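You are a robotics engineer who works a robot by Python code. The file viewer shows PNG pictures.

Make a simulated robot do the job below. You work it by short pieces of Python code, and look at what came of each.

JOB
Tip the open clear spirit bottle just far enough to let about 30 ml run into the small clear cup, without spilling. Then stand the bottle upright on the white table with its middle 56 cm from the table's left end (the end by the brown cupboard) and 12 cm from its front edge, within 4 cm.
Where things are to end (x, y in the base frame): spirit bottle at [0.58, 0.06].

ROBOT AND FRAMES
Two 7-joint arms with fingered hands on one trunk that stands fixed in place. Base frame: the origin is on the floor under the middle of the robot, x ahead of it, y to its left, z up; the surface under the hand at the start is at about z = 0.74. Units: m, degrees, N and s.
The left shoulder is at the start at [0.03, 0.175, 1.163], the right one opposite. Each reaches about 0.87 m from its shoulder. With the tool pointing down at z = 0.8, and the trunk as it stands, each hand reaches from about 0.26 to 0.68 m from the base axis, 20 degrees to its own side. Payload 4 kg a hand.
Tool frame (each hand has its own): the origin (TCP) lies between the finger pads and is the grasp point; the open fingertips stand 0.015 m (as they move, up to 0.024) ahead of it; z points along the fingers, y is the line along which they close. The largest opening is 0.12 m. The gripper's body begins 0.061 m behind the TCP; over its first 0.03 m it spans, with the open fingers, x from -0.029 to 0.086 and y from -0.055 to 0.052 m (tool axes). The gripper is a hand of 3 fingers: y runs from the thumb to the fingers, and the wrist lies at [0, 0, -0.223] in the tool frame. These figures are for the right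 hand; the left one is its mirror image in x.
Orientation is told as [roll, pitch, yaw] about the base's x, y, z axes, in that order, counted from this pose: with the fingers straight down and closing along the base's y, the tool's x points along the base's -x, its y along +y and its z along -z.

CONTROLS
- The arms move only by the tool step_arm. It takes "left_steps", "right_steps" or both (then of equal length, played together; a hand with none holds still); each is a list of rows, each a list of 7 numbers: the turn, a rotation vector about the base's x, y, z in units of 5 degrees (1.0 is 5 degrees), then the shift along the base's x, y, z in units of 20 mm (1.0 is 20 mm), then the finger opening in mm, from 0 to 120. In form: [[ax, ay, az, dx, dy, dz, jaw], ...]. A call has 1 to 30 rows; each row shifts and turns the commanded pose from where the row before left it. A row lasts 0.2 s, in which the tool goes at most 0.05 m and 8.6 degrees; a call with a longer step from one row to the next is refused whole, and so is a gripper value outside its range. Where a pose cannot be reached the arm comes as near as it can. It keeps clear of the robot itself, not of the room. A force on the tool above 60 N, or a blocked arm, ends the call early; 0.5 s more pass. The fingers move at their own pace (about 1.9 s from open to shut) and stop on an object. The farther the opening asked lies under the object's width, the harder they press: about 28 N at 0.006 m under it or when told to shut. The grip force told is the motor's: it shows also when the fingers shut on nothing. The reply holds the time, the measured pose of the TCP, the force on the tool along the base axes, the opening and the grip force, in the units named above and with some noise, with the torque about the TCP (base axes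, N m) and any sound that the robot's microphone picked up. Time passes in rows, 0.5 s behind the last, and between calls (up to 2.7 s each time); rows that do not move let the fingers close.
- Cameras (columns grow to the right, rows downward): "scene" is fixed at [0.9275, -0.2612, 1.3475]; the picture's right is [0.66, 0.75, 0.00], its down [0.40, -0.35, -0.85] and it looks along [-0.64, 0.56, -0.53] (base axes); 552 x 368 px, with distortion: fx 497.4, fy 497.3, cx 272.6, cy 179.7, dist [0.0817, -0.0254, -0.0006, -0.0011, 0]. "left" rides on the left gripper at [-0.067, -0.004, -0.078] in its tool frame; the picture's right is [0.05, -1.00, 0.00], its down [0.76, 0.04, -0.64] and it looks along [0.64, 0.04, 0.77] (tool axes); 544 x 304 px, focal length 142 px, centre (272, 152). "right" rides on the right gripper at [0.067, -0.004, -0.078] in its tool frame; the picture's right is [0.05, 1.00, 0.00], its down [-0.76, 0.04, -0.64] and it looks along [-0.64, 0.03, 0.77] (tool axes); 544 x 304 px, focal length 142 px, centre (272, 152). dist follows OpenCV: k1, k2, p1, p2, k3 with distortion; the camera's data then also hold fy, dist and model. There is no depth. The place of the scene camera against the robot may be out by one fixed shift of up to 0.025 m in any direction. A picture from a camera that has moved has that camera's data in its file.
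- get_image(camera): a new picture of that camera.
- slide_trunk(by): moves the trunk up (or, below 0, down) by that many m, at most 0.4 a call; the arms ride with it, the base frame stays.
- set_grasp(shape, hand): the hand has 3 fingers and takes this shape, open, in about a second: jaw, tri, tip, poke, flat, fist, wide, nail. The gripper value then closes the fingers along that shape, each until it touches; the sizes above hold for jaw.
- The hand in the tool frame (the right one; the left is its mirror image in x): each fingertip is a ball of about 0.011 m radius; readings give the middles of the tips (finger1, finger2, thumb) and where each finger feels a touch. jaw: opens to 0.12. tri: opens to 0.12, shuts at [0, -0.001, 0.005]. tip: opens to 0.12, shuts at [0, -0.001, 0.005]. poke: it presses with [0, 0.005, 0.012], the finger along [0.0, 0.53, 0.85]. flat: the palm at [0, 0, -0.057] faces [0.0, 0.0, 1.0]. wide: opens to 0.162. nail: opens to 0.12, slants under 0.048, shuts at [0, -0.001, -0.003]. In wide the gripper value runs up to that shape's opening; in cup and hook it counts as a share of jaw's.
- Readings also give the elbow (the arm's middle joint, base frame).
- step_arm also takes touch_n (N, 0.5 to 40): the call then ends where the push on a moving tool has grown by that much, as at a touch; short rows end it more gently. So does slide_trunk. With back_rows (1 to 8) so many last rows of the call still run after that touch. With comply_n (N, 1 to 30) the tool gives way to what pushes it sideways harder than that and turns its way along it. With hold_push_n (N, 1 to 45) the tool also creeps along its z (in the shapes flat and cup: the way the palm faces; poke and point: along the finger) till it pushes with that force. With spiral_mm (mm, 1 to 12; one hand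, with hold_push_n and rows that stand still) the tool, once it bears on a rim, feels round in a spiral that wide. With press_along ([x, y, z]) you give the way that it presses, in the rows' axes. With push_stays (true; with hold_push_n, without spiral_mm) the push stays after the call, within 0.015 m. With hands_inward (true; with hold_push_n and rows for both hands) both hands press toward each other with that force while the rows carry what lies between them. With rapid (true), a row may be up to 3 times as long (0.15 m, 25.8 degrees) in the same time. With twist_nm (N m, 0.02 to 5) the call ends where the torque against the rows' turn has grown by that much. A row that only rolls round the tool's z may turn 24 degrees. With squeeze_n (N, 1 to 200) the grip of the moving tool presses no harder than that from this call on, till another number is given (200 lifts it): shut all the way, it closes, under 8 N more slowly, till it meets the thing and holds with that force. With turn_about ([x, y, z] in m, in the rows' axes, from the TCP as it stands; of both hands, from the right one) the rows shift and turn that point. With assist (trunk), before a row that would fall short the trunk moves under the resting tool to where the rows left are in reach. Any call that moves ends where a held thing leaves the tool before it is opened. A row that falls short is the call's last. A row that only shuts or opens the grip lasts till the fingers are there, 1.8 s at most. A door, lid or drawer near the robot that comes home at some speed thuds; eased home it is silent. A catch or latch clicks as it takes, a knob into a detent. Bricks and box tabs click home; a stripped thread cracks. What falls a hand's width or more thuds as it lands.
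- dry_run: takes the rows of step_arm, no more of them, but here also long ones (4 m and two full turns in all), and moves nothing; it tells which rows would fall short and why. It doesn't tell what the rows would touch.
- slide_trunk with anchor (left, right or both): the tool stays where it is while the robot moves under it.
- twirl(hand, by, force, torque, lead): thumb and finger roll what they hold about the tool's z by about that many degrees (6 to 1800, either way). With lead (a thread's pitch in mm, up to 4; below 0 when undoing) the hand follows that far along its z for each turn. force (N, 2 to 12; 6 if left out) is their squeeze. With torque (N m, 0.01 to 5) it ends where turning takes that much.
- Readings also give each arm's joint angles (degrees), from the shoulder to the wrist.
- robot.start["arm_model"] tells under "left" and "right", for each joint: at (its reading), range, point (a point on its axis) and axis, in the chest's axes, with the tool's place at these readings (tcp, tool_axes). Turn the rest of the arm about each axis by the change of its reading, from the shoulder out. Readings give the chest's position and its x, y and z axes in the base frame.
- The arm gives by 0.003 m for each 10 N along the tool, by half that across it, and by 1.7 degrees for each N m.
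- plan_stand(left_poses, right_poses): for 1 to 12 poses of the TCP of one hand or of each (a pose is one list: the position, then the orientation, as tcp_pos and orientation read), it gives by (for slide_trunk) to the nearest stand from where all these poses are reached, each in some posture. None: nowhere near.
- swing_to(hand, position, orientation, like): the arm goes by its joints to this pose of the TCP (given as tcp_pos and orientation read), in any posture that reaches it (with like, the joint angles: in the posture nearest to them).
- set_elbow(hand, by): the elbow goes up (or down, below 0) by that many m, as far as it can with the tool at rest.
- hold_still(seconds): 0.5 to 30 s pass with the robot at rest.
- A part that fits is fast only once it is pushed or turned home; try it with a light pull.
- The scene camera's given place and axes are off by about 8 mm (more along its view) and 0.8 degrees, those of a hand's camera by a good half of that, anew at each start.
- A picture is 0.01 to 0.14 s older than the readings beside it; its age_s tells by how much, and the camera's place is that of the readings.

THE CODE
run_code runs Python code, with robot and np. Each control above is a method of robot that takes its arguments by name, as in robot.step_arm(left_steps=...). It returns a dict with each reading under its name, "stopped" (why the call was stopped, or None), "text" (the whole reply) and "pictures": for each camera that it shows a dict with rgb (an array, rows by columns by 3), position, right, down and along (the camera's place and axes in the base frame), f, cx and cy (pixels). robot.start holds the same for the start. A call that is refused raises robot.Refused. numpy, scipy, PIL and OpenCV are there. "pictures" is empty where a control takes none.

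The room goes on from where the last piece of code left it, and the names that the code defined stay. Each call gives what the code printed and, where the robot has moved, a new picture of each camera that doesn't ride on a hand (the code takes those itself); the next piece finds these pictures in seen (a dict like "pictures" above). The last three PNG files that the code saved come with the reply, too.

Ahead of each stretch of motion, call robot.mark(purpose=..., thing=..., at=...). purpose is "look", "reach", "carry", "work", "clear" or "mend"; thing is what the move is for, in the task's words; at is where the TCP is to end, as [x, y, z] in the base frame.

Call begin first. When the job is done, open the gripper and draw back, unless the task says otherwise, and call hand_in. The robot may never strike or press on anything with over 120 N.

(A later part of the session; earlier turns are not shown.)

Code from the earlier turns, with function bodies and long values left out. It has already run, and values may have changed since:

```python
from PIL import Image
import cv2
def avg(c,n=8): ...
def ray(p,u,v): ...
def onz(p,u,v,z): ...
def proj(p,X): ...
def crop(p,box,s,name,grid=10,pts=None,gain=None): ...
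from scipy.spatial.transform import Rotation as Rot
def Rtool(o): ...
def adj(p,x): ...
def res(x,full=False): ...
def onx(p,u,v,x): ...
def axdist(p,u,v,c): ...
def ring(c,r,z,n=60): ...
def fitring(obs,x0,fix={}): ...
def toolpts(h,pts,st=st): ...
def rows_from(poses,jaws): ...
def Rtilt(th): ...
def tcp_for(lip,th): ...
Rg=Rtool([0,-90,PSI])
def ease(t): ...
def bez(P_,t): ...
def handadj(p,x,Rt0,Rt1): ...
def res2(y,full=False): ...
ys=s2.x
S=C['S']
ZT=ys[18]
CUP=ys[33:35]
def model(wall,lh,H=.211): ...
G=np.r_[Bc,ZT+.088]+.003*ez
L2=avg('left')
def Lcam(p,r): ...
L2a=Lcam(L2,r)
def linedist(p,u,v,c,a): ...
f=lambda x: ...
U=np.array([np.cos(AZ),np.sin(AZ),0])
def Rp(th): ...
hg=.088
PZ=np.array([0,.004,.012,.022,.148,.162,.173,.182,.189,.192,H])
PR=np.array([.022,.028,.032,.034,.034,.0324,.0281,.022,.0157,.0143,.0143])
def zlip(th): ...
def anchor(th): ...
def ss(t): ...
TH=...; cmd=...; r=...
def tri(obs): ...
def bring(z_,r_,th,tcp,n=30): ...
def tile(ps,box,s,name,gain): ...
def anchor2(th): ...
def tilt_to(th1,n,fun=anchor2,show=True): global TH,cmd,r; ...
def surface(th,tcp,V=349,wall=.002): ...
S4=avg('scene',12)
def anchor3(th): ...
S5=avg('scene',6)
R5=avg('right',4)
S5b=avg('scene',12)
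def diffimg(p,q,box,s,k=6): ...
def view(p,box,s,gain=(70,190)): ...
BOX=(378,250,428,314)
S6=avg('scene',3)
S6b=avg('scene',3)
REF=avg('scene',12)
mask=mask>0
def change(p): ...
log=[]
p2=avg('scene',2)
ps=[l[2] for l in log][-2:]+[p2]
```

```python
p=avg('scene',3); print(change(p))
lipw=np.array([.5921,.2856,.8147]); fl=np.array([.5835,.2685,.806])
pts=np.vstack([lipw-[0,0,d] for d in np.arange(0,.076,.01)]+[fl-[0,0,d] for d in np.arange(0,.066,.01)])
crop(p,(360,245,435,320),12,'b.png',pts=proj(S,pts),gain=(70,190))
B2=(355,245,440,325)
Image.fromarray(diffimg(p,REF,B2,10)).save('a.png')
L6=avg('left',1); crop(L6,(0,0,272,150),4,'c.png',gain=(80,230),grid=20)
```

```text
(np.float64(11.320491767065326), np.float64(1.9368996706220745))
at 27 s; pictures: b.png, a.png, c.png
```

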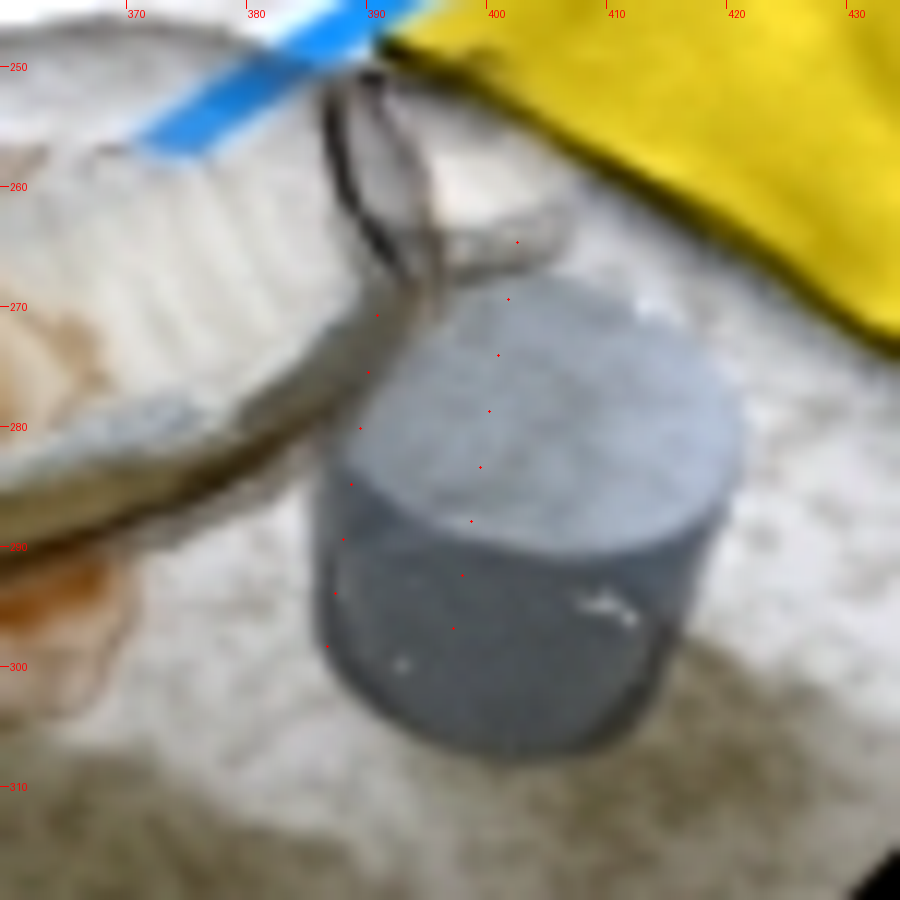

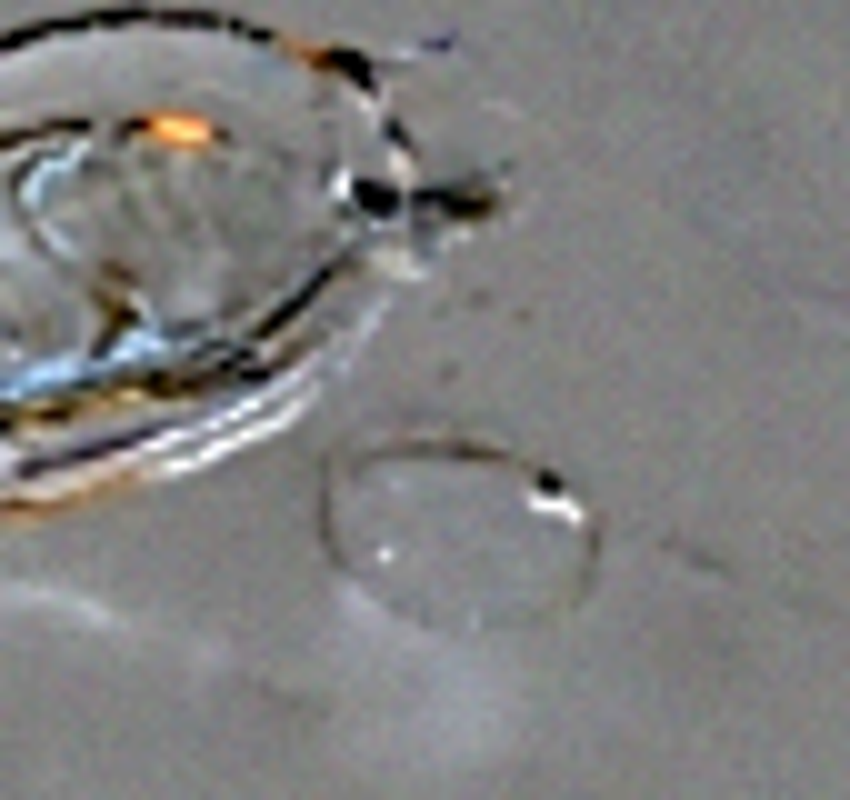

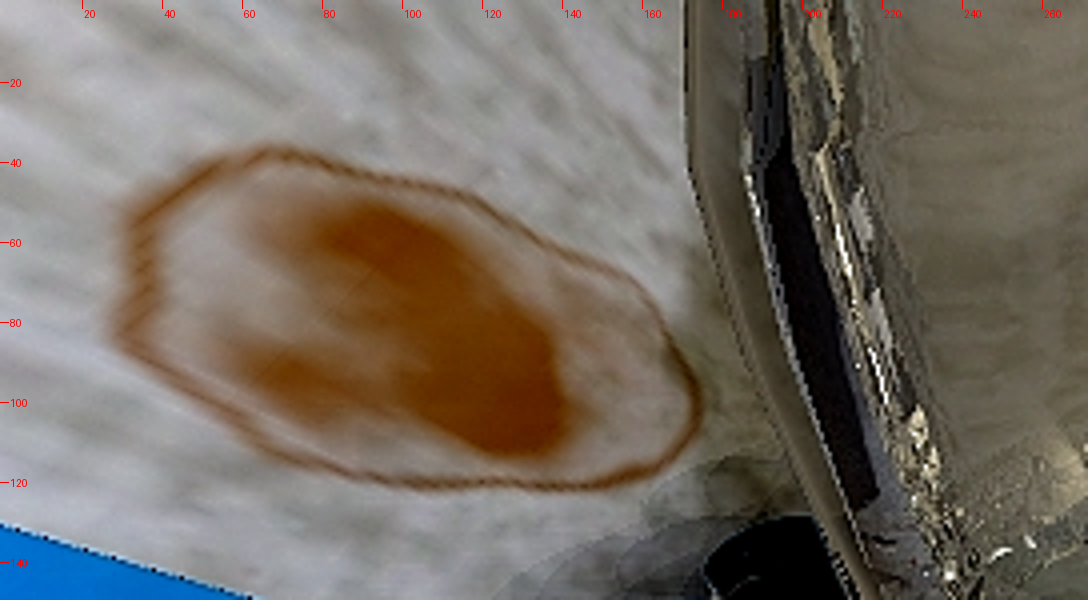

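```python
from scipy.ndimage import map_coordinates
def rin(h): return .0205+.153*h
def volh(h,fl=.0015):
    z=np.linspace(fl,h,50); return np.trapezoid(np.pi*rin(z)**2,z)*1e6 if hasattr(np,'trapezoid') else np.trapz(np.pi*rin(z)**2,z)*1e6
va=np.arctan2(CUP[1]-S['position'][1],CUP[0]-S['position'][0])
def arc(h,a0,a1,n=25):
    a=va+np.radians(np.linspace(a0,a1,n)); return proj(S,np.c_[CUP[0]+rin(h)*np.cos(a),CUP[1]+rin(h)*np.sin(a),np.full(n,ZT+h)])
HS=np.arange(-.002,.034,.0005)
def dgray(p):
    d=(p['rgb'].astype(float)-REF['rgb']).mean(2); return d-np.median(d[230:270,450:500])
def profile(p,a0=-55,a1=35):
    d=dgray(p); return np.array([np.median(map_coordinates(d,arc(h,a0,a1).T[::-1],order=3)) for h in HS])
seq=[(27,p)]
seq.append((r['clock'],avg('scene',3)))
tilt_to(82.3,3,anchor3)
seq.append((r['clock'],avg('scene',3)))
r=robot.hold_still(seconds=1.5); print(r['text'][-300:])
seq.append((r['clock'],avg('scene',3)))
for t,q in seq:
    pr=profile(q); print(t,HS[pr.argmin()].round(4),round(volh(HS[pr.argmin()]),1),pr.round(0).astype(int)[::2])
Image.fromarray(np.vstack([np.hstack([view(q,BOX,7) for _,q in seq]),np.hstack([diffimg(q,REF,BOX,7) for _,q in seq])])).save('a.png')
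```

```text
{'stopped': None, 'clock': 31.3, 'left_tcp_pos': [0.5433, 0.1744, 0.8115], 'left_orientation': [-63.0, -7.7, 63.1], 'left_wrist_force': [0.4, 0.0, -3.4], 'left_grip_width': 0.0591, 'chest position': [0.0006, 0.0, 1.1676]}
2], [0.0001, -0.0722, 0.0027]]
right_joint angles: [-8.5, 45.7, 12.4, 89.4, -33.8, 57.2, -50.7]
right_elbow: [0.2886, -0.2047, 1.3765]
trunk travel left (down, up): [-0.229, 0.311]
chest position: [0.0006, -0.0001, 1.1676]
chest axes: [[1.0, 0.0, -0.0007], [0.0, 1.0, -0.0001], [0.0007, 0.0001, 1.0]]
27 0.0015 0.0 [ 0 -1 -3 -6 -5 -5 -2 -1 -2 -2 -1 -1 -1  0  0  0  0  0  0  0  0  0  0  0
  0  0  0  1  1  0  0  0  0  0  0  0]
22.8 0.0075 8.5 [ 1  0 -4 -7 -7 -5 -4 -6 -8 -9 -8 -5 -3 -1 -1 -1  0  0  0  0  1  0  0  0
  1  0  0  0  0  0  0  0  0  0  0  0]
31.3 0.0075 8.5 [  0  -1  -2  -7  -8  -5  -4  -6  -9 -12 -12  -9  -8  -6  -5  -4  -3  -3
  -2  -2  -2  -2  -1  -1  -1  -1  -1  -1  -1  -1   0   0   0   0   0   0]
33.2 0.009 10.7 [  0   0  -4 -10  -9  -7  -4  -2  -3  -7 -11 -14 -13 -12  -9  -7  -5  -4
  -4  -3  -2  -1  -1  -1   0   0   0   0   0   0   0   0   0   0   0   0]
at 34 s; pictures: scene, a.png
```

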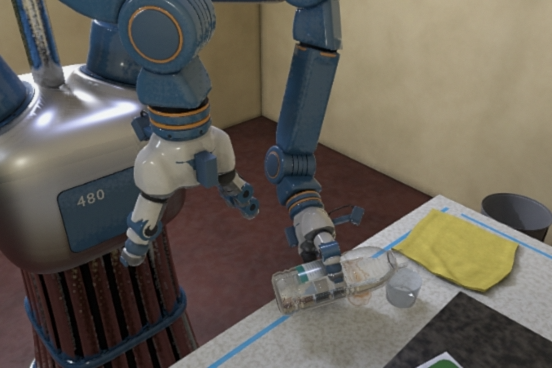

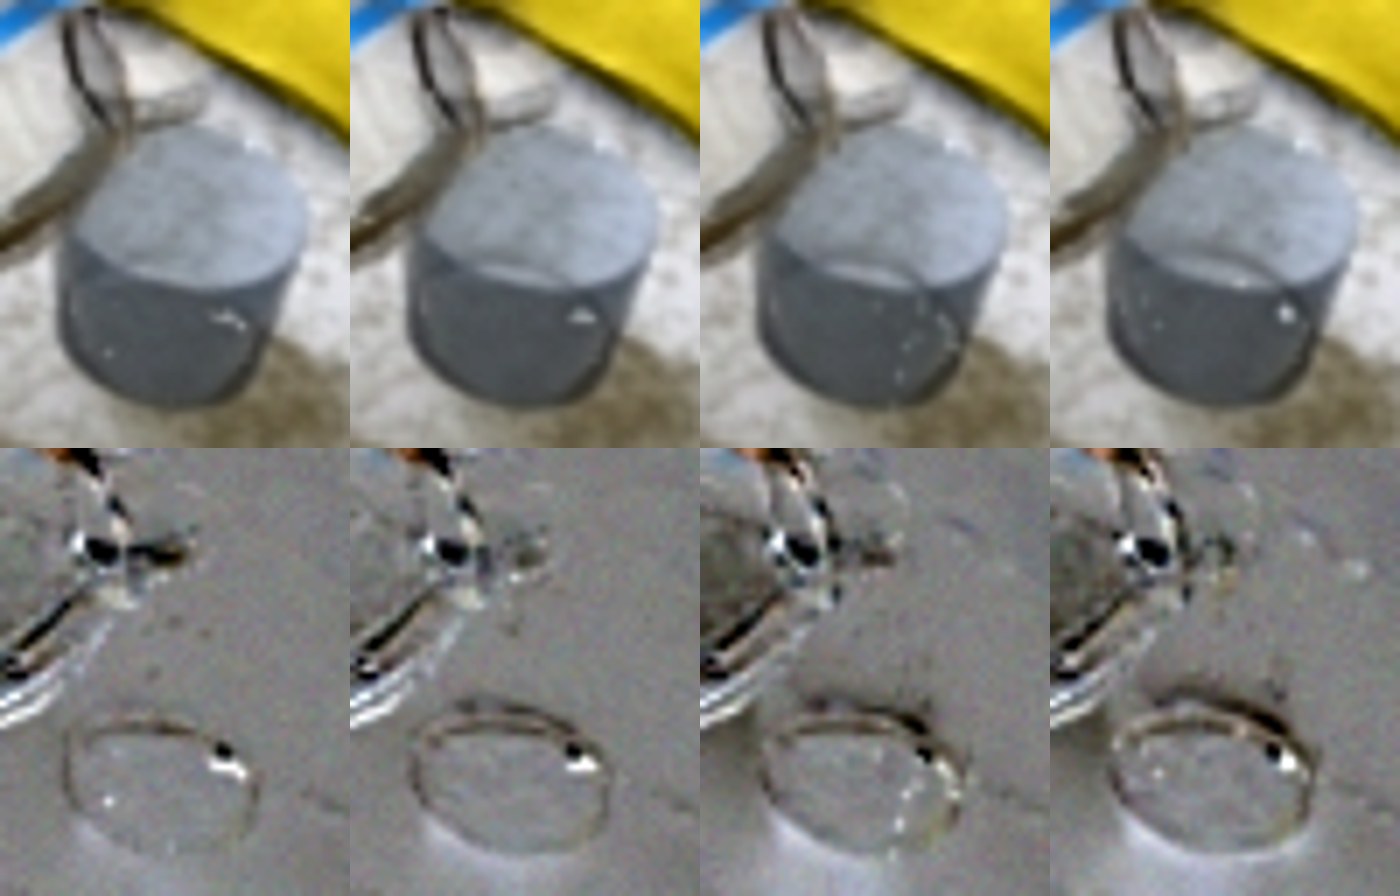

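```python
def level(q,lo=.005):
    pr=profile(q); m=HS>=lo; i=np.argmin(np.where(m,pr,99)); sl_=slice(max(i-4,0),i+5); w=np.clip(-pr[sl_]+pr[i]*.6,0,None)
    return float((HS[sl_]*w).sum()/w.sum()),pr
seq2=[]
for i in range(4):
    q=avg('scene',3); r=robot.hold_still(seconds=.8); h,pr=level(q); seq2.append((r['clock']-1,q))
    print(round(r['clock']-1,1),round(h,4),round(volh(h),1),r['left_orientation'],pr.round(0).astype(int)[::2])
    if h>.0165: break
Image.fromarray(np.vstack([np.hstack([view(q,BOX,7) for _,q in seq2]),np.hstack([diffimg(q,REF,BOX,7,4) for _,q in seq2])])).save('a.png')
crop(q,(378,262,428,314),18,'b.png',pts=np.vstack([arc(h,0,360,40)]),gain=(70,190))
```

```text
36.8 0.0109 13.6 [-63.0, -7.7, 63.1] [  1   0  -4 -10  -9  -7  -4  -1  -2  -7 -13 -17 -18 -19 -18 -14  -9  -6
  -4  -2  -2  -1  -1  -1   0   0   0   0   0   0   0   0   0   0   0   0]
39.0 0.0116 14.7 [-63.0, -7.7, 63.1] [  1   0  -4 -11 -11  -8  -5  -1  -1  -5 -11 -14 -17 -18 -19 -16 -13  -8
  -5  -3  -3  -2  -2  -1  -1  -1  -1   0   0   0   0   0   0   0   0   0]
41.3 0.0112 14.0 [-63.0, -7.8, 63.1] [  1  -1  -4 -12 -12  -8  -5  -1  -1  -4 -10 -14 -16 -18 -18 -17 -15 -11
  -7  -4  -3  -2  -2  -2  -1  -1  -1  -1  -1  -1   0   0   0   0   0   0]
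43.3 0.0123 15.8 [-63.0, -7.7, 63.1] [  1   0  -5 -11 -12  -9  -6  -2  -1  -3  -9 -14 -18 -20 -21 -20 -18 -16
 -10  -6  -3  -2  -2  -2  -2  -1  -1  -1  -1  -1   0   0   0   0   0   0]
at 44 s; pictures: scene, a.png, b.png
```

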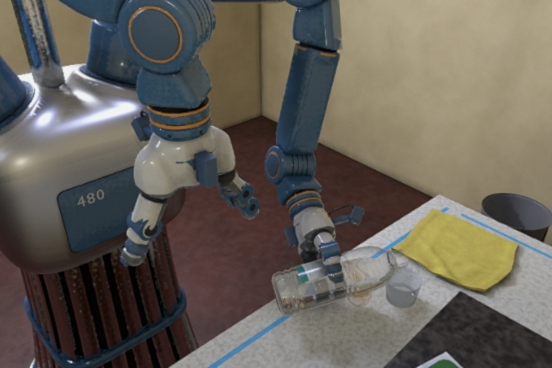

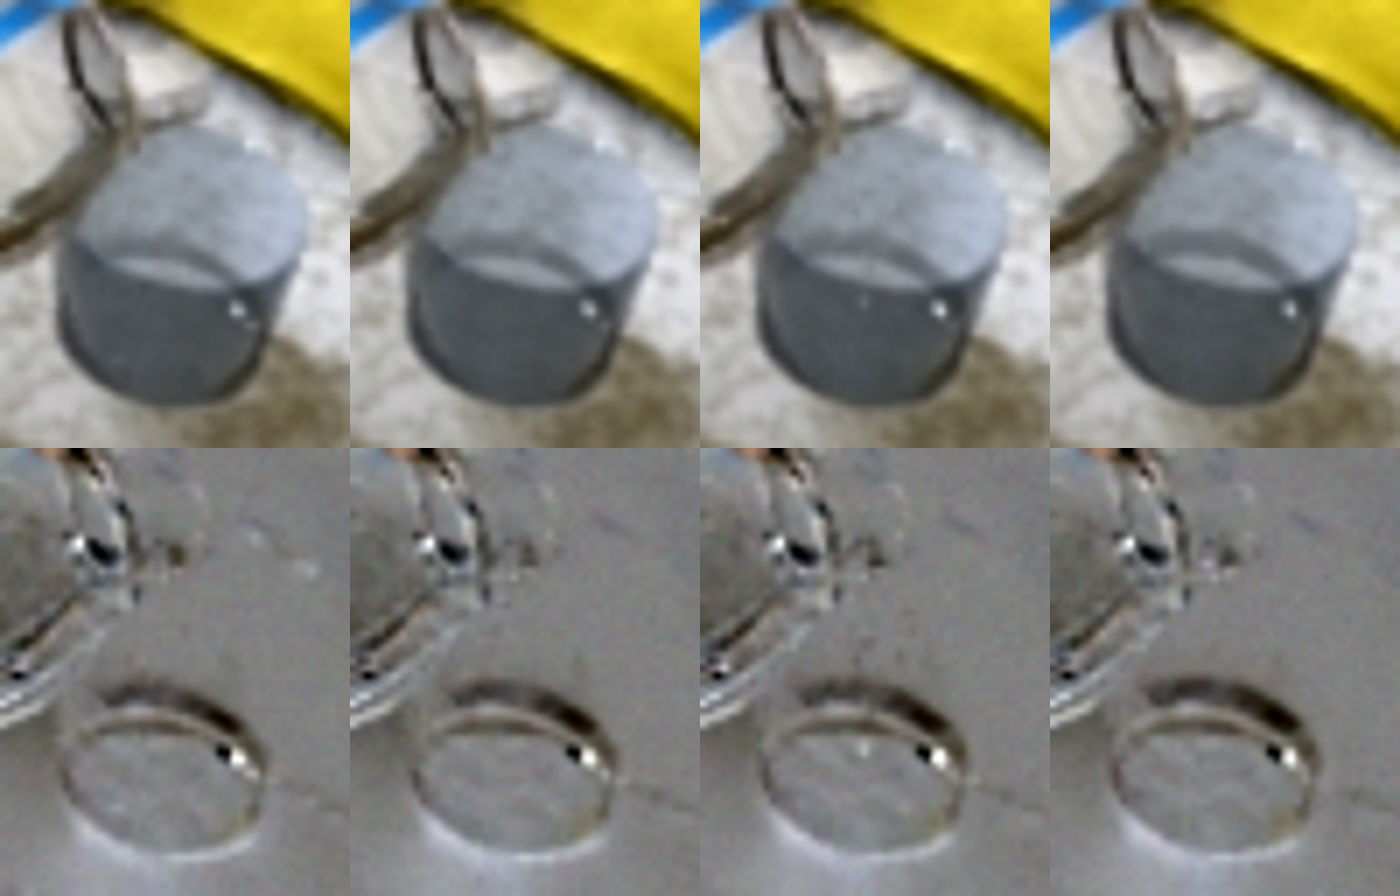

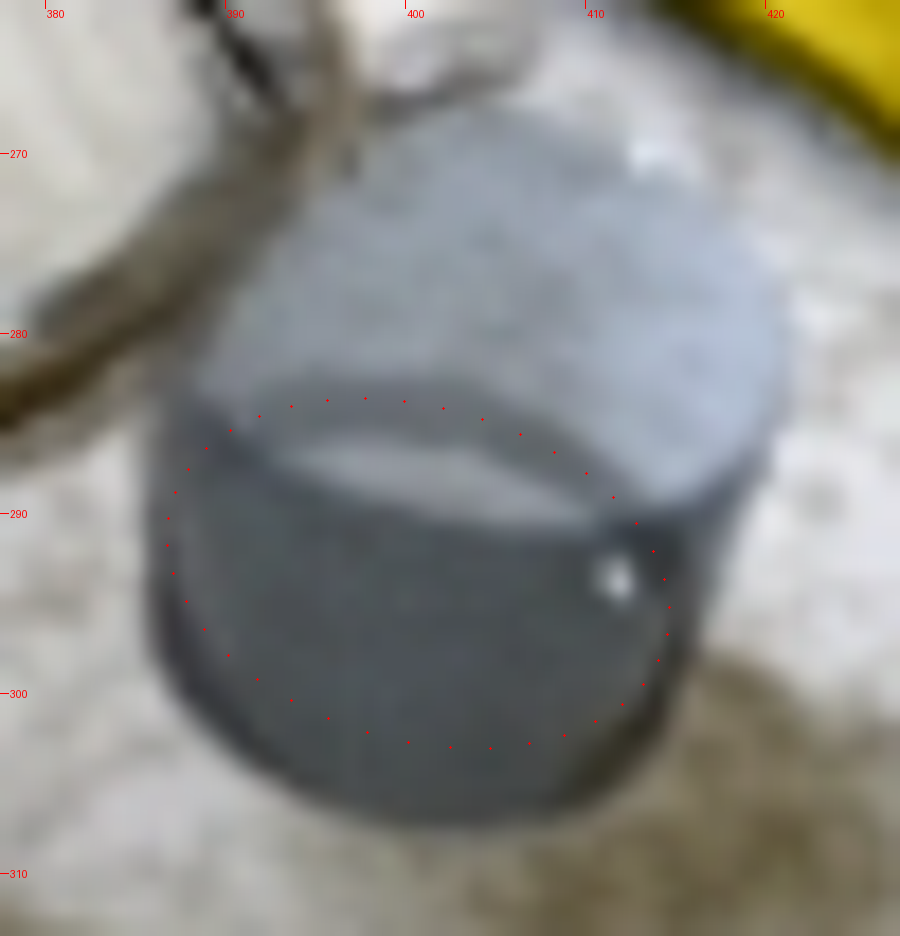

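```python
def edge(q):
    pr=profile(q); m=(HS>=.009); i=np.argmin(np.where(m,pr,99)); base=np.median(pr[HS>.028]); thr=(pr[i]+base)/2
    j=np.where((pr<thr)&(HS<.03))[0].max()
    return float(HS[j]+.0005*(thr-pr[j])/(pr[j+1]-pr[j])),pr
print([(t,round(edge(q)[0],4),round(volh(edge(q)[0]),1)) for t,q in seq[2:]+seq2])
tilt_to(82.7,2,anchor3,show=False)
seq3=[]
for i in range(14):
    q=avg('scene',2); h,pr=edge(q); seq3.append(q); print(i,round(h,4),round(volh(h),1))
    if volh(h)>29.0: break
    r=robot.hold_still(seconds=.5)
tilt_to(77.5,4,anchor3)
Sf=avg('scene',16); h,pr=edge(Sf); print('final',h,volh(h),pr.round(0).astype(int)[::2])
crop(Sf,(378,262,428,314),18,'b.png',pts=np.vstack([arc(h,0,360,40)]),gain=(70,190))
Image.fromarray(diffimg(Sf,S4,(340,240,450,330),9,4)).save('a.png')
```

```text
[(31.3, 0.0125, np.float64(16.1)), (33.2, 0.0129, np.float64(16.7)), (36.8, 0.014, np.float64(18.4)), (39.0, 0.0148, np.float64(19.8)), (41.3, 0.0154, np.float64(20.8)), (43.3, 0.016, np.float64(21.7))]
0 0.0172 23.7
1 0.018 25.2
2 0.0189 26.6
3 0.0191 27.0
4 0.0201 28.7
5 0.0203 29.0
{'stopped': None, 'clock': 59.7, 'left_tcp_pos': [0.5437, 0.1749, 0.8054], 'left_orientation': [-62.8, -12.2, 62.8], 'left_wrist_force': [-0.8, -0.4, -3.3], 'left_grip_width': 0.0591, 'chest position': [0.0006, -0.0001, 1.1676]}
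final 0.021555835875611246 31.280640242898343 [ -7  -7 -11 -20 -22 -24 -21 -18 -15 -12 -14 -16 -23 -30 -35 -35 -37 -39
 -40 -42 -43 -45 -41 -31 -17  -5  -1   0   0   0   0   0  -1   0   0   0]
at 61 s; pictures: scene, b.png, a.png
```

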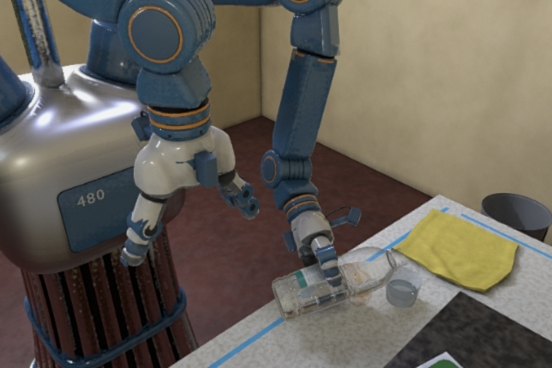

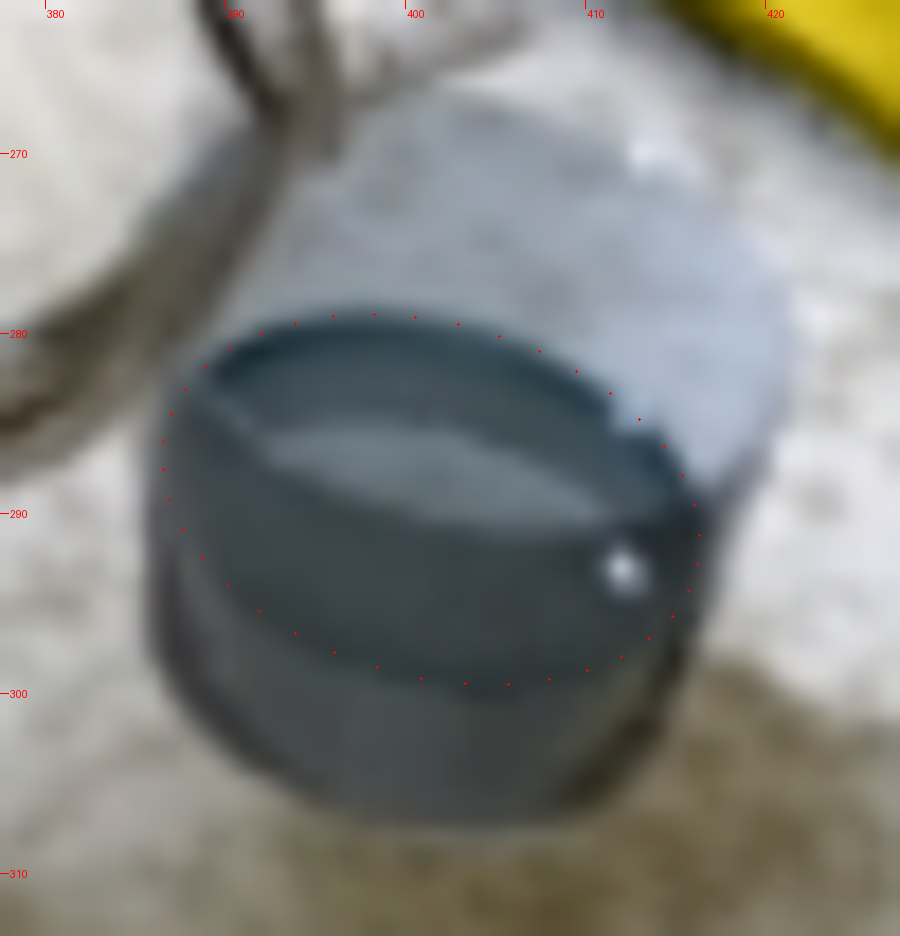

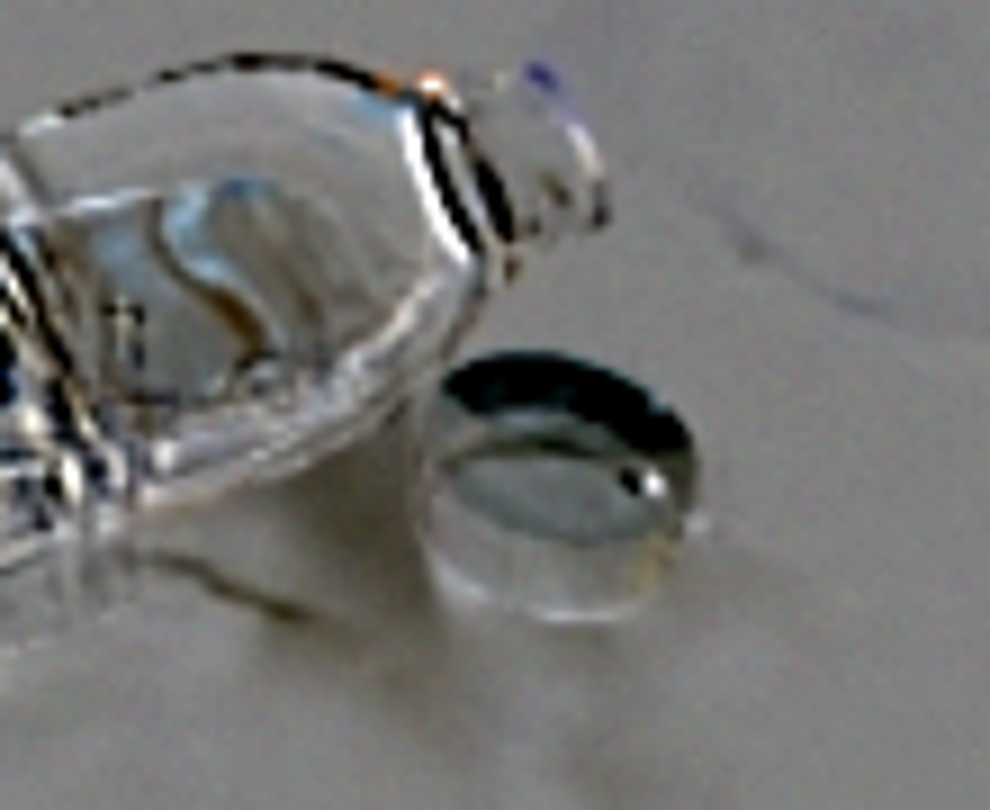

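```python
PS2=-15
Rz2=lambda a:Rot.from_euler('z',a,degrees=True).as_matrix()
Re=Rz2(PS2)@Rg; ez2=Re[:,2]; ey2=Re[:,1]
E=np.r_[.578,.06,G[2]]+.006*ez2-.001*ey2
n=22; poses=[]; pst=cmd[0]; th0=TH
for t in np.linspace(0,1,n+1):
    th=th0*(1-ss(t/.8)); w=ss((t-.12)/.85)
    xy=pst[:2]*(1-w)+E[:2]*w
    zc_=anchor(th)[2]+.008*ss(t/.25); wl=ss((t-.72)/.28)
    z=zc_*(1-wl)+(E[2]+.008)*wl
    if t==0: z=pst[2]
    poses.append((np.r_[xy,z],Rz2(PS2*w)@Rp(th)@Rg))
    low=z-max((hg-PZ)*np.cos(np.radians(th))+PR*np.sin(np.radians(th)))-ZT
    print(round(th,1),poses[-1][0].round(3),round(low,3))
rows=rows_from(poses,[55]*n)
d=robot.dry_run(left_steps=rows+[[0,0,0,0,0,-.5,55],[0,0,0,*map(float,(-.11*ez2+[0,0,.02])/.02),100]]); print(d['text'])
if d['text'].startswith('every row'):
    robot.mark(purpose='carry',thing='spirit bottle',at=[float(v) for v in E])
    r=robot.step_arm(left_steps=rows); cmd=poses[-1]; print({k:r[k] for k in ['stopped','left_tcp_pos','left_orientation','left_wrist_force','left_grip_width','left_elbow','left_joint angles']})
    if r['stopped'] is None:
        r=robot.step_arm(left_steps=[[0,0,0,0,0,-.15,55]]*4,touch_n=3); print(r['text'])
    L7=avg('left'); crop(L7,(0,0,544,304),2,'a.png',grid=50)
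```

```text
77.5 [0.545 0.174 0.804] 0.016
76.8 [0.545 0.174 0.805] 0.016
74.7 [0.545 0.174 0.809] 0.017
71.5 [0.545 0.174 0.814] 0.019
67.3 [0.545 0.173 0.821] 0.021
62.3 [0.547 0.169 0.827] 0.023
56.6 [0.548 0.164 0.833] 0.023
50.5 [0.55  0.158 0.839] 0.023
44.0 [0.553 0.151 0.843] 0.023
37.4 [0.555 0.143 0.847] 0.023
30.9 [0.558 0.134 0.851] 0.023
24.5 [0.561 0.125 0.853] 0.024
18.5 [0.564 0.116 0.854] 0.024
13.1 [0.567 0.106 0.855] 0.024
8.4 [0.57  0.097 0.854] 0.024
4.6 [0.573 0.089 0.854] 0.024
1.8 [0.576 0.081 0.853] 0.024
0.3 [0.578 0.073 0.851] 0.022
0.0 [0.58  0.067 0.848] 0.019
0.0 [0.582 0.063 0.844] 0.016
0.0 [0.583 0.059 0.84 ] 0.012
0.0 [0.583 0.058 0.837] 0.009
0.0 [0.584 0.057 0.836] 0.008
every row is in reach
left fingertips at the last pose, as now bent (base frame): [[0.492, 0.125, 0.863], [0.492, 0.125, 0.833], [0.469, 0.047, 0.848]]
{'stopped': None, 'left_tcp_pos': [0.5827, 0.0578, 0.8387], 'left_orientation': [-77.3, -89.8, 62.5], 'left_wrist_force': [0.2, -0.3, -3.4], 'left_grip_width': 0.0591, 'left_elbow': [0.3637, 0.137, 1.1478], 'left_joint angles': [-6.0, 89.5, -15.3, 97.9, -9.1, -94.5, 84.7]}
clock: 66.9
left_tcp_pos: [0.5838, 0.0593, 0.8306]
left_orientation: [-59.7, -89.9, 44.9]
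left_wrist_force: [0.0, -0.2, -0.5]
left_moment: [-0.01, -0.02, -0.03]
left_grip_width: 0.0591
left_gripper_force: 19.6
left_shape: jaw
left_fingertips: [[-0.0149, 0.0412, 0.005], [0.0156, 0.0404, 0.004], [0.0003, -0.04, 0.0027]]
left_touch: [[-0.0148, 0.0331, 0.0038], [0.015, 0.0335, 0.0036], [0.0002, -0.0322, 0.0002]]
left_joint angles: [-5.5, 90.6, -15.2, 96.5, -9.3, -94.3, 84.6]
left_elbow: [0.3603, 0.1411, 1.1408]
right_tcp_pos: [0.515, -0.0442, 1.0142]
right_orientation: [0.1, 0.0, 0.0]
right_wrist_force: [0.2, -0.9, 0.4]
right_moment: [0.01, -0.02, 0.04]
right_grip_width: 0.1201
right_gripper_force: 0.1
right_shape: jaw
right_fingertips: [[0.0149, 0.0704, 0.0058], [-0.0147, 0.07, 0.0052], [0.0001, -0.0722, 0.0027]]
right_joint angles: [-8.5, 45.7, 12.4, 89.4, -33.9, 57.2, -50.7]
right_elbow: [0.2886, -0.2047, 1.3765]
left joints allow a turn about the tool's z of: [300.0, -150.0]
trunk travel left (down, up): [-0.229, 0.311]
chest position: [-0.0004, 0.0001, 1.1661]
chest axes: [[1.0, 0.0, -0.0005], [0.0, 1.0, 0.0], [0.0005, 0.0, 1.0]]
stopped in row 4 (left hand): the force on the tool changed by as much as was asked; the commanded pose now lies on the row's line, as far along as the tool got
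at 67 s; pictures: scene, a.png
```

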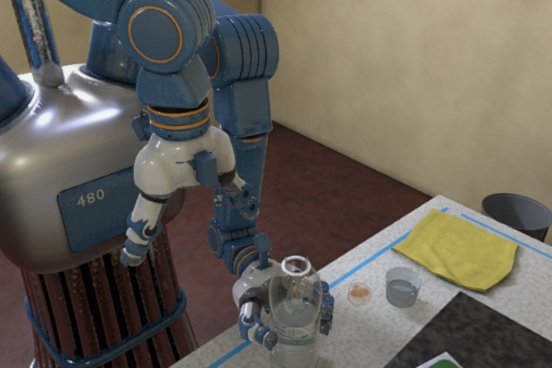

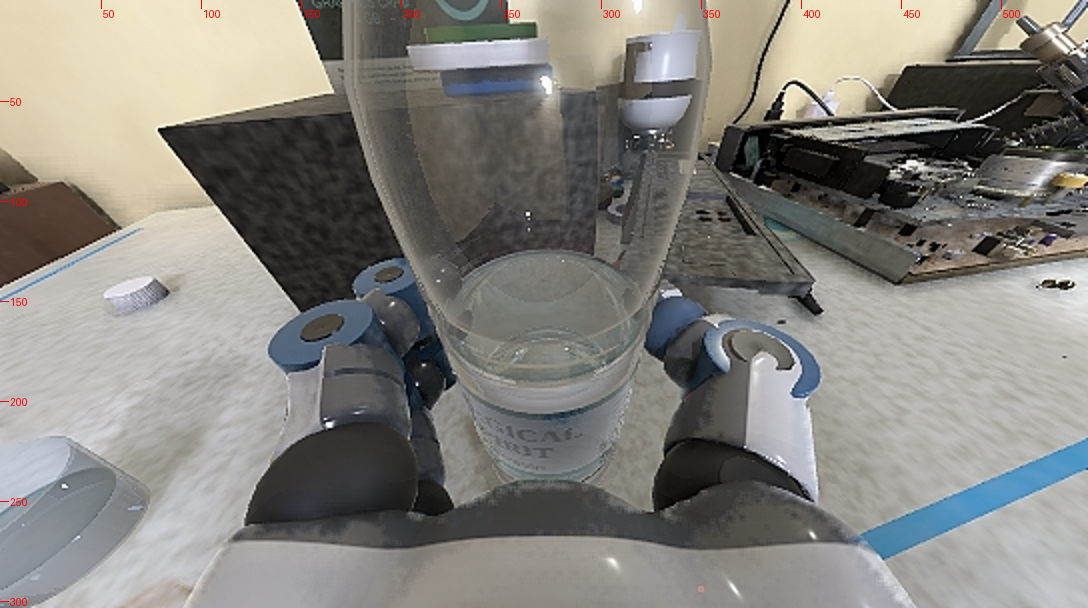

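```python
L7=avg('left'); L7a=Lcam(L7,r)
a=np.hstack([view(L2,(205,100,340,200),5,(40,190)),view(L7,(205,100,340,200),5,(40,190))]); Image.fromarray(a).save('a.png')
for nm,p in (('before',L2),('after',L7)):
    col=p['rgb'][105:135,268:280].astype(float).mean((1,2)); print(nm,col.round(0))
def faredge(p,u,v,c,rad=.0309):
    d=ray(p,u,v); o=p['position']; A=d[:2]@d[:2]; b=(o[:2]-c)@d[:2]; cc=(o[:2]-c)@(o[:2]-c)-rad**2
    t=(-b+np.sqrt(b*b-A*cc))/A; return (o+t*d)[2]
tcp7=np.array(r['left_tcp_pos'])
z0=faredge(L2a,274,112.5,np.array([.6046-.006,.1876+.001]))-.8291; z1=faredge(L7a,274,124.8,(tcp7-.006*ez2+.001*ey2)[:2])-tcp7[2]
print(z0,z1,(z0-z1)*np.pi*.0309**2*1e6)
crop(L7,(0,205,100,304),9,'b.png',gain=(80,230))
```

```text
before [ 63.  64.  64.  67.  56.  51.  50.  52.  81.  71. 106. 123. 139. 112.
 118. 107. 132. 128. 123. 130. 125. 126. 125. 126. 124. 123. 123. 122.
 122. 120.]
after [ 80.  80.  79.  79.  75.  55.  61.  61.  71.  77.  74.  66.  64.  63.
  60.  62.  63.  66.  60.  74. 102.  96. 120. 123. 125. 124. 127. 125.
 125. 124.]
0.028503369364725528 0.017044119019019144 34.37344329376687
at 67 s; pictures: a.png, b.png
```

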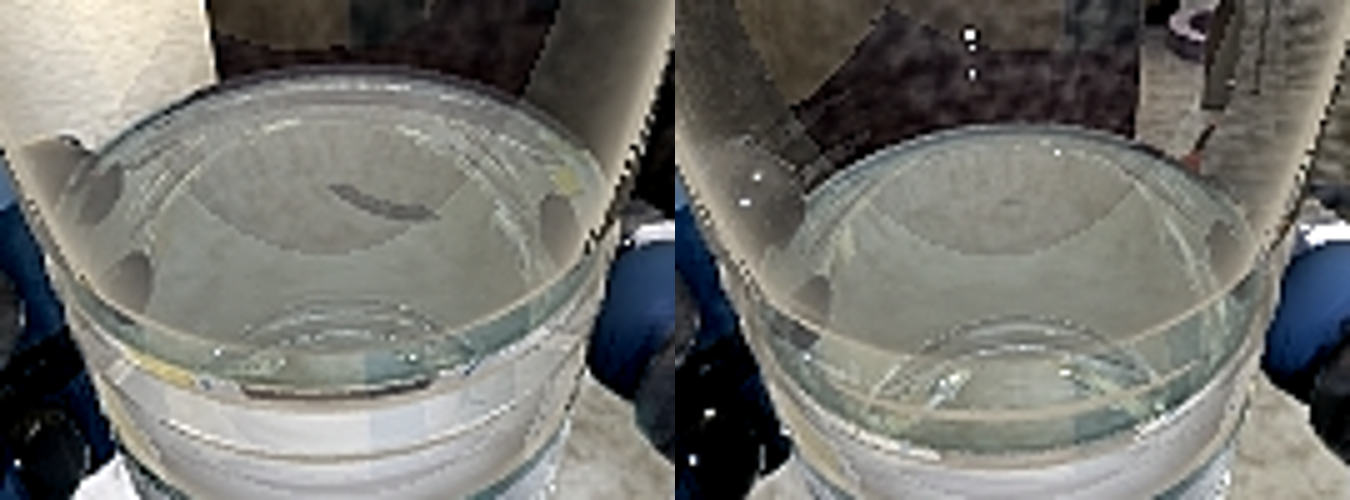

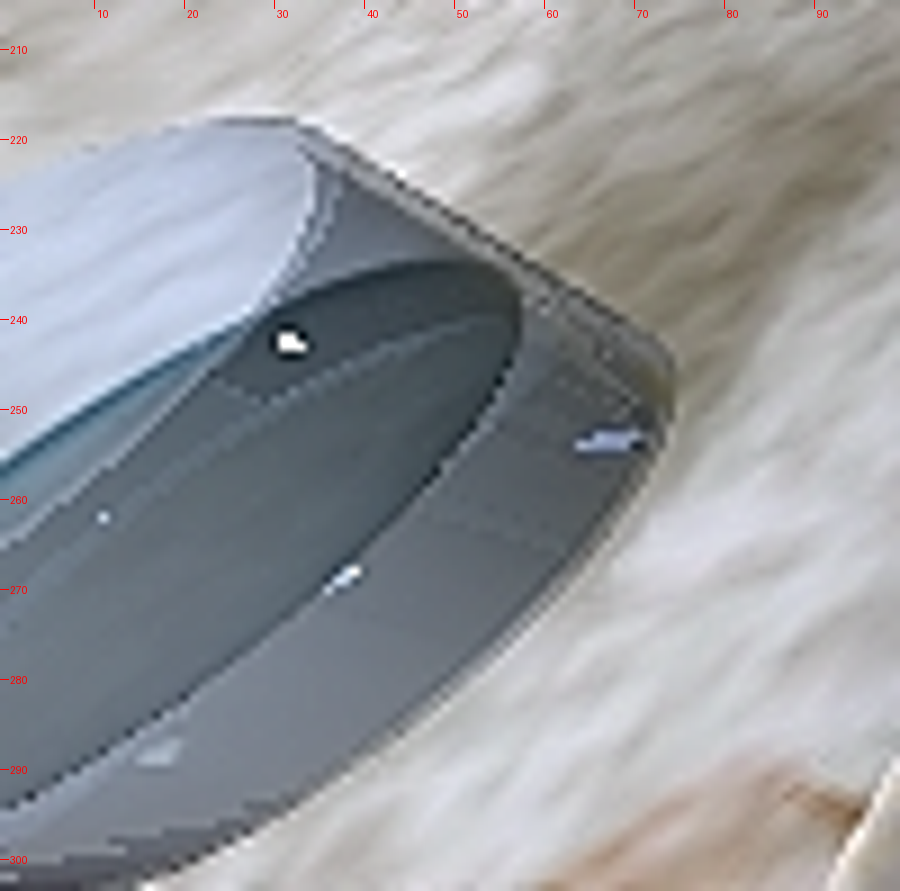

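```python
n=8; back=-.115*ez2+np.array([0,0,.015])
ts=[ease(t) for t in np.linspace(0,1,n+1)]
rows=[[0,0,0,0,0,0,96]]+[[0,0,0,*map(float,back*(b-a)/.02),float(j)] for a,b,j in zip(ts[:-1],ts[1:],[102,108,110,110,110,110,110,110])]
d=robot.dry_run(left_steps=rows); print(d['text'])
if d['text'].startswith('every row'):
    robot.mark(purpose='clear',thing='spirit bottle',at=[float(v) for v in tcp7+back])
    r=robot.step_arm(left_steps=rows); print(r['text'])
    L8=avg('left'); S8=avg('scene'); R8=avg('right')
    crop(L8,(0,0,544,304),2,'a.png',grid=50); crop(S8,(240,200,460,368),5,'b.png'); crop(R8,(250,30,460,190),5,'c.png')
```

```text
every row is in reach
left fingertips at the last pose, as now bent (base frame): [[0.487, 0.126, 0.861], [0.486, 0.125, 0.831], [0.464, 0.048, 0.846]]
clock: 70.4
left_tcp_pos: [0.4711, 0.0891, 0.8458]
left_orientation: [-62.3, -89.9, 47.6]
left_wrist_force: [0.2, 0.1, -0.4]
left_moment: [-0.03, -0.02, 0.01]
left_grip_width: 0.1088
left_gripper_force: 0.1
left_shape: jaw
left_fingertips: [[-0.0149, 0.0655, 0.0044], [0.0154, 0.065, 0.0047], [-0.0002, -0.0667, 0.0033]]
left_joint angles: [-2.6, 90.2, -16.4, 117.5, -13.5, -115.3, 80.6]
left_elbow: [0.3645, 0.1597, 1.138]
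right_tcp_pos: [0.5149, -0.0441, 1.014]
right_orientation: [0.1, 0.0, 0.0]
right_wrist_force: [-0.3, 0.2, 0.5]
right_moment: [0.03, 0.03, -0.01]
right_grip_width: 0.1201
right_gripper_force: 0.0
right_shape: jaw
right_fingertips: [[0.0149, 0.0704, 0.0058], [-0.0147, 0.07, 0.0052], [0.0001, -0.0722, 0.0027]]
right_joint angles: [-8.4, 45.8, 12.4, 89.4, -33.9, 57.1, -50.7]
right_elbow: [0.2921, -0.2005, 1.3768]
left joints allow a turn about the tool's z of: [250.0, -160.0]
trunk travel left (down, up): [-0.229, 0.311]
chest position: [-0.0001, -0.001, 1.1679]
chest axes: [[1.0, 0.0, -0.0004], [0.0, 1.0, 0.0], [0.0004, 0.0, 1.0]]
at 70 s; pictures: scene, a.png, b.png, c.png
```

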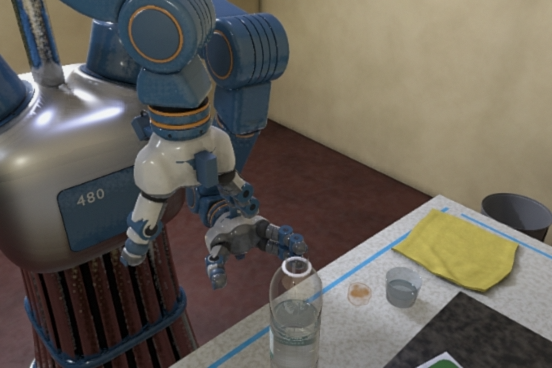

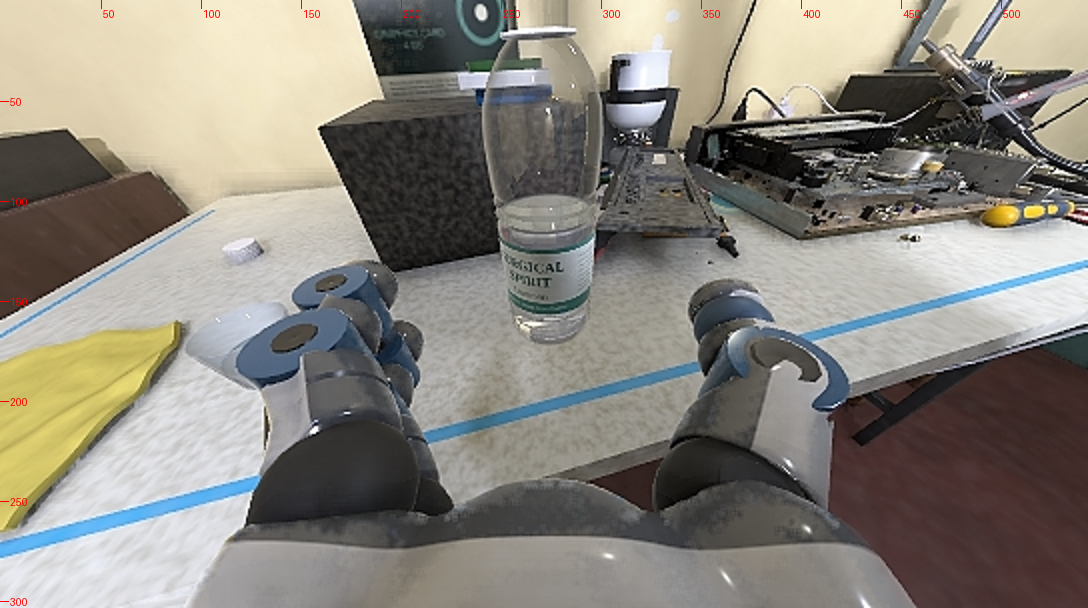

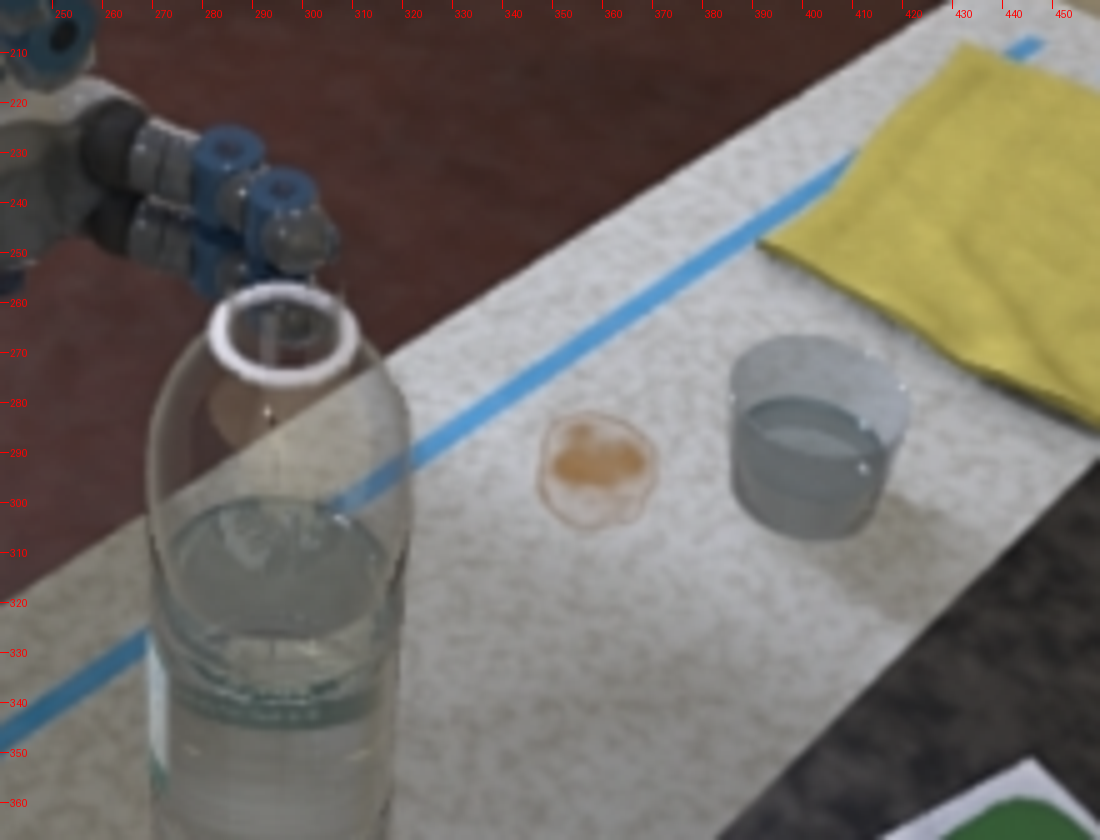

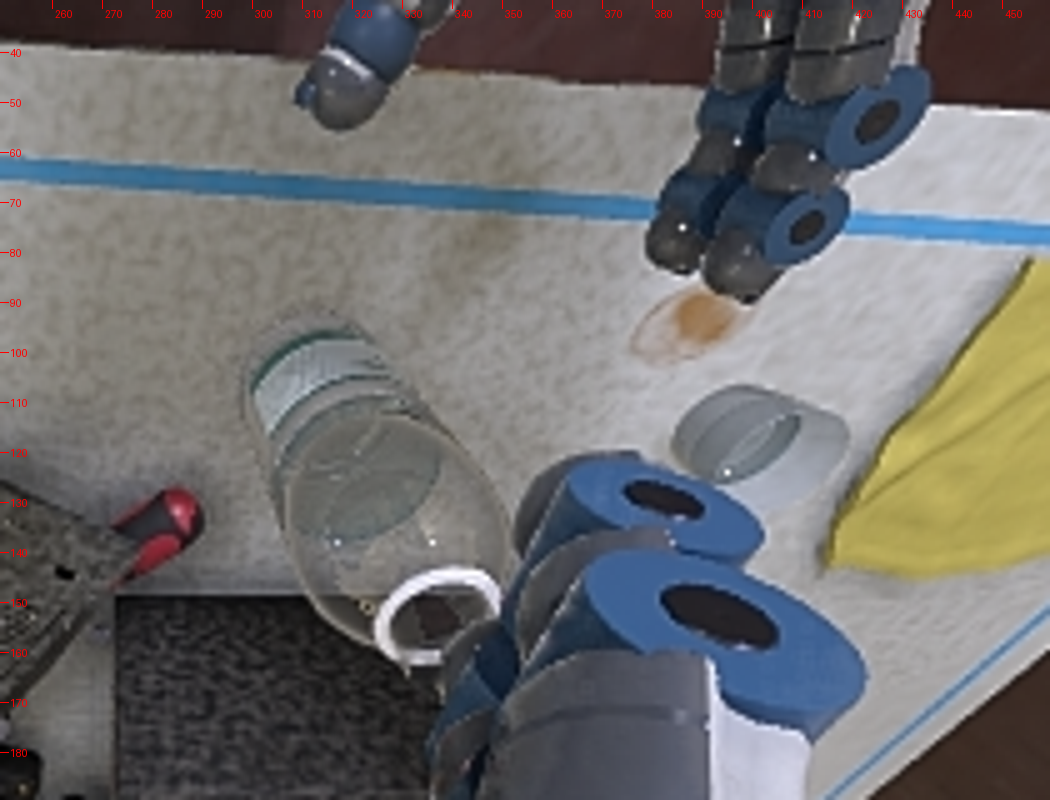

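```python
X,e=tri([(S,296.3,266.3),(adj(R8,ys[6:12]),337.5,153),(Lcam(L8,r),268.5,16.5)]); print(X,e)
print('from left end',ys[22]-X[1],'from front',X[0]-ys[19]); h,_=edge(S8); print(h,volh(h))
```

```text
[0.57794619 0.06192759 0.93032967] [array([0.37724084, 0.38875513]), array([ 0.73256534, -0.00552546]), array([ 1.06257313, -0.13095731])]
from left end 0.5595996992662845 from front 0.12358399507343842
0.021507696091372 31.195014652449373
at 70 s; pictures: none, as the robot has not moved
```

Request:
hand_in()

```text
Handed in.
```

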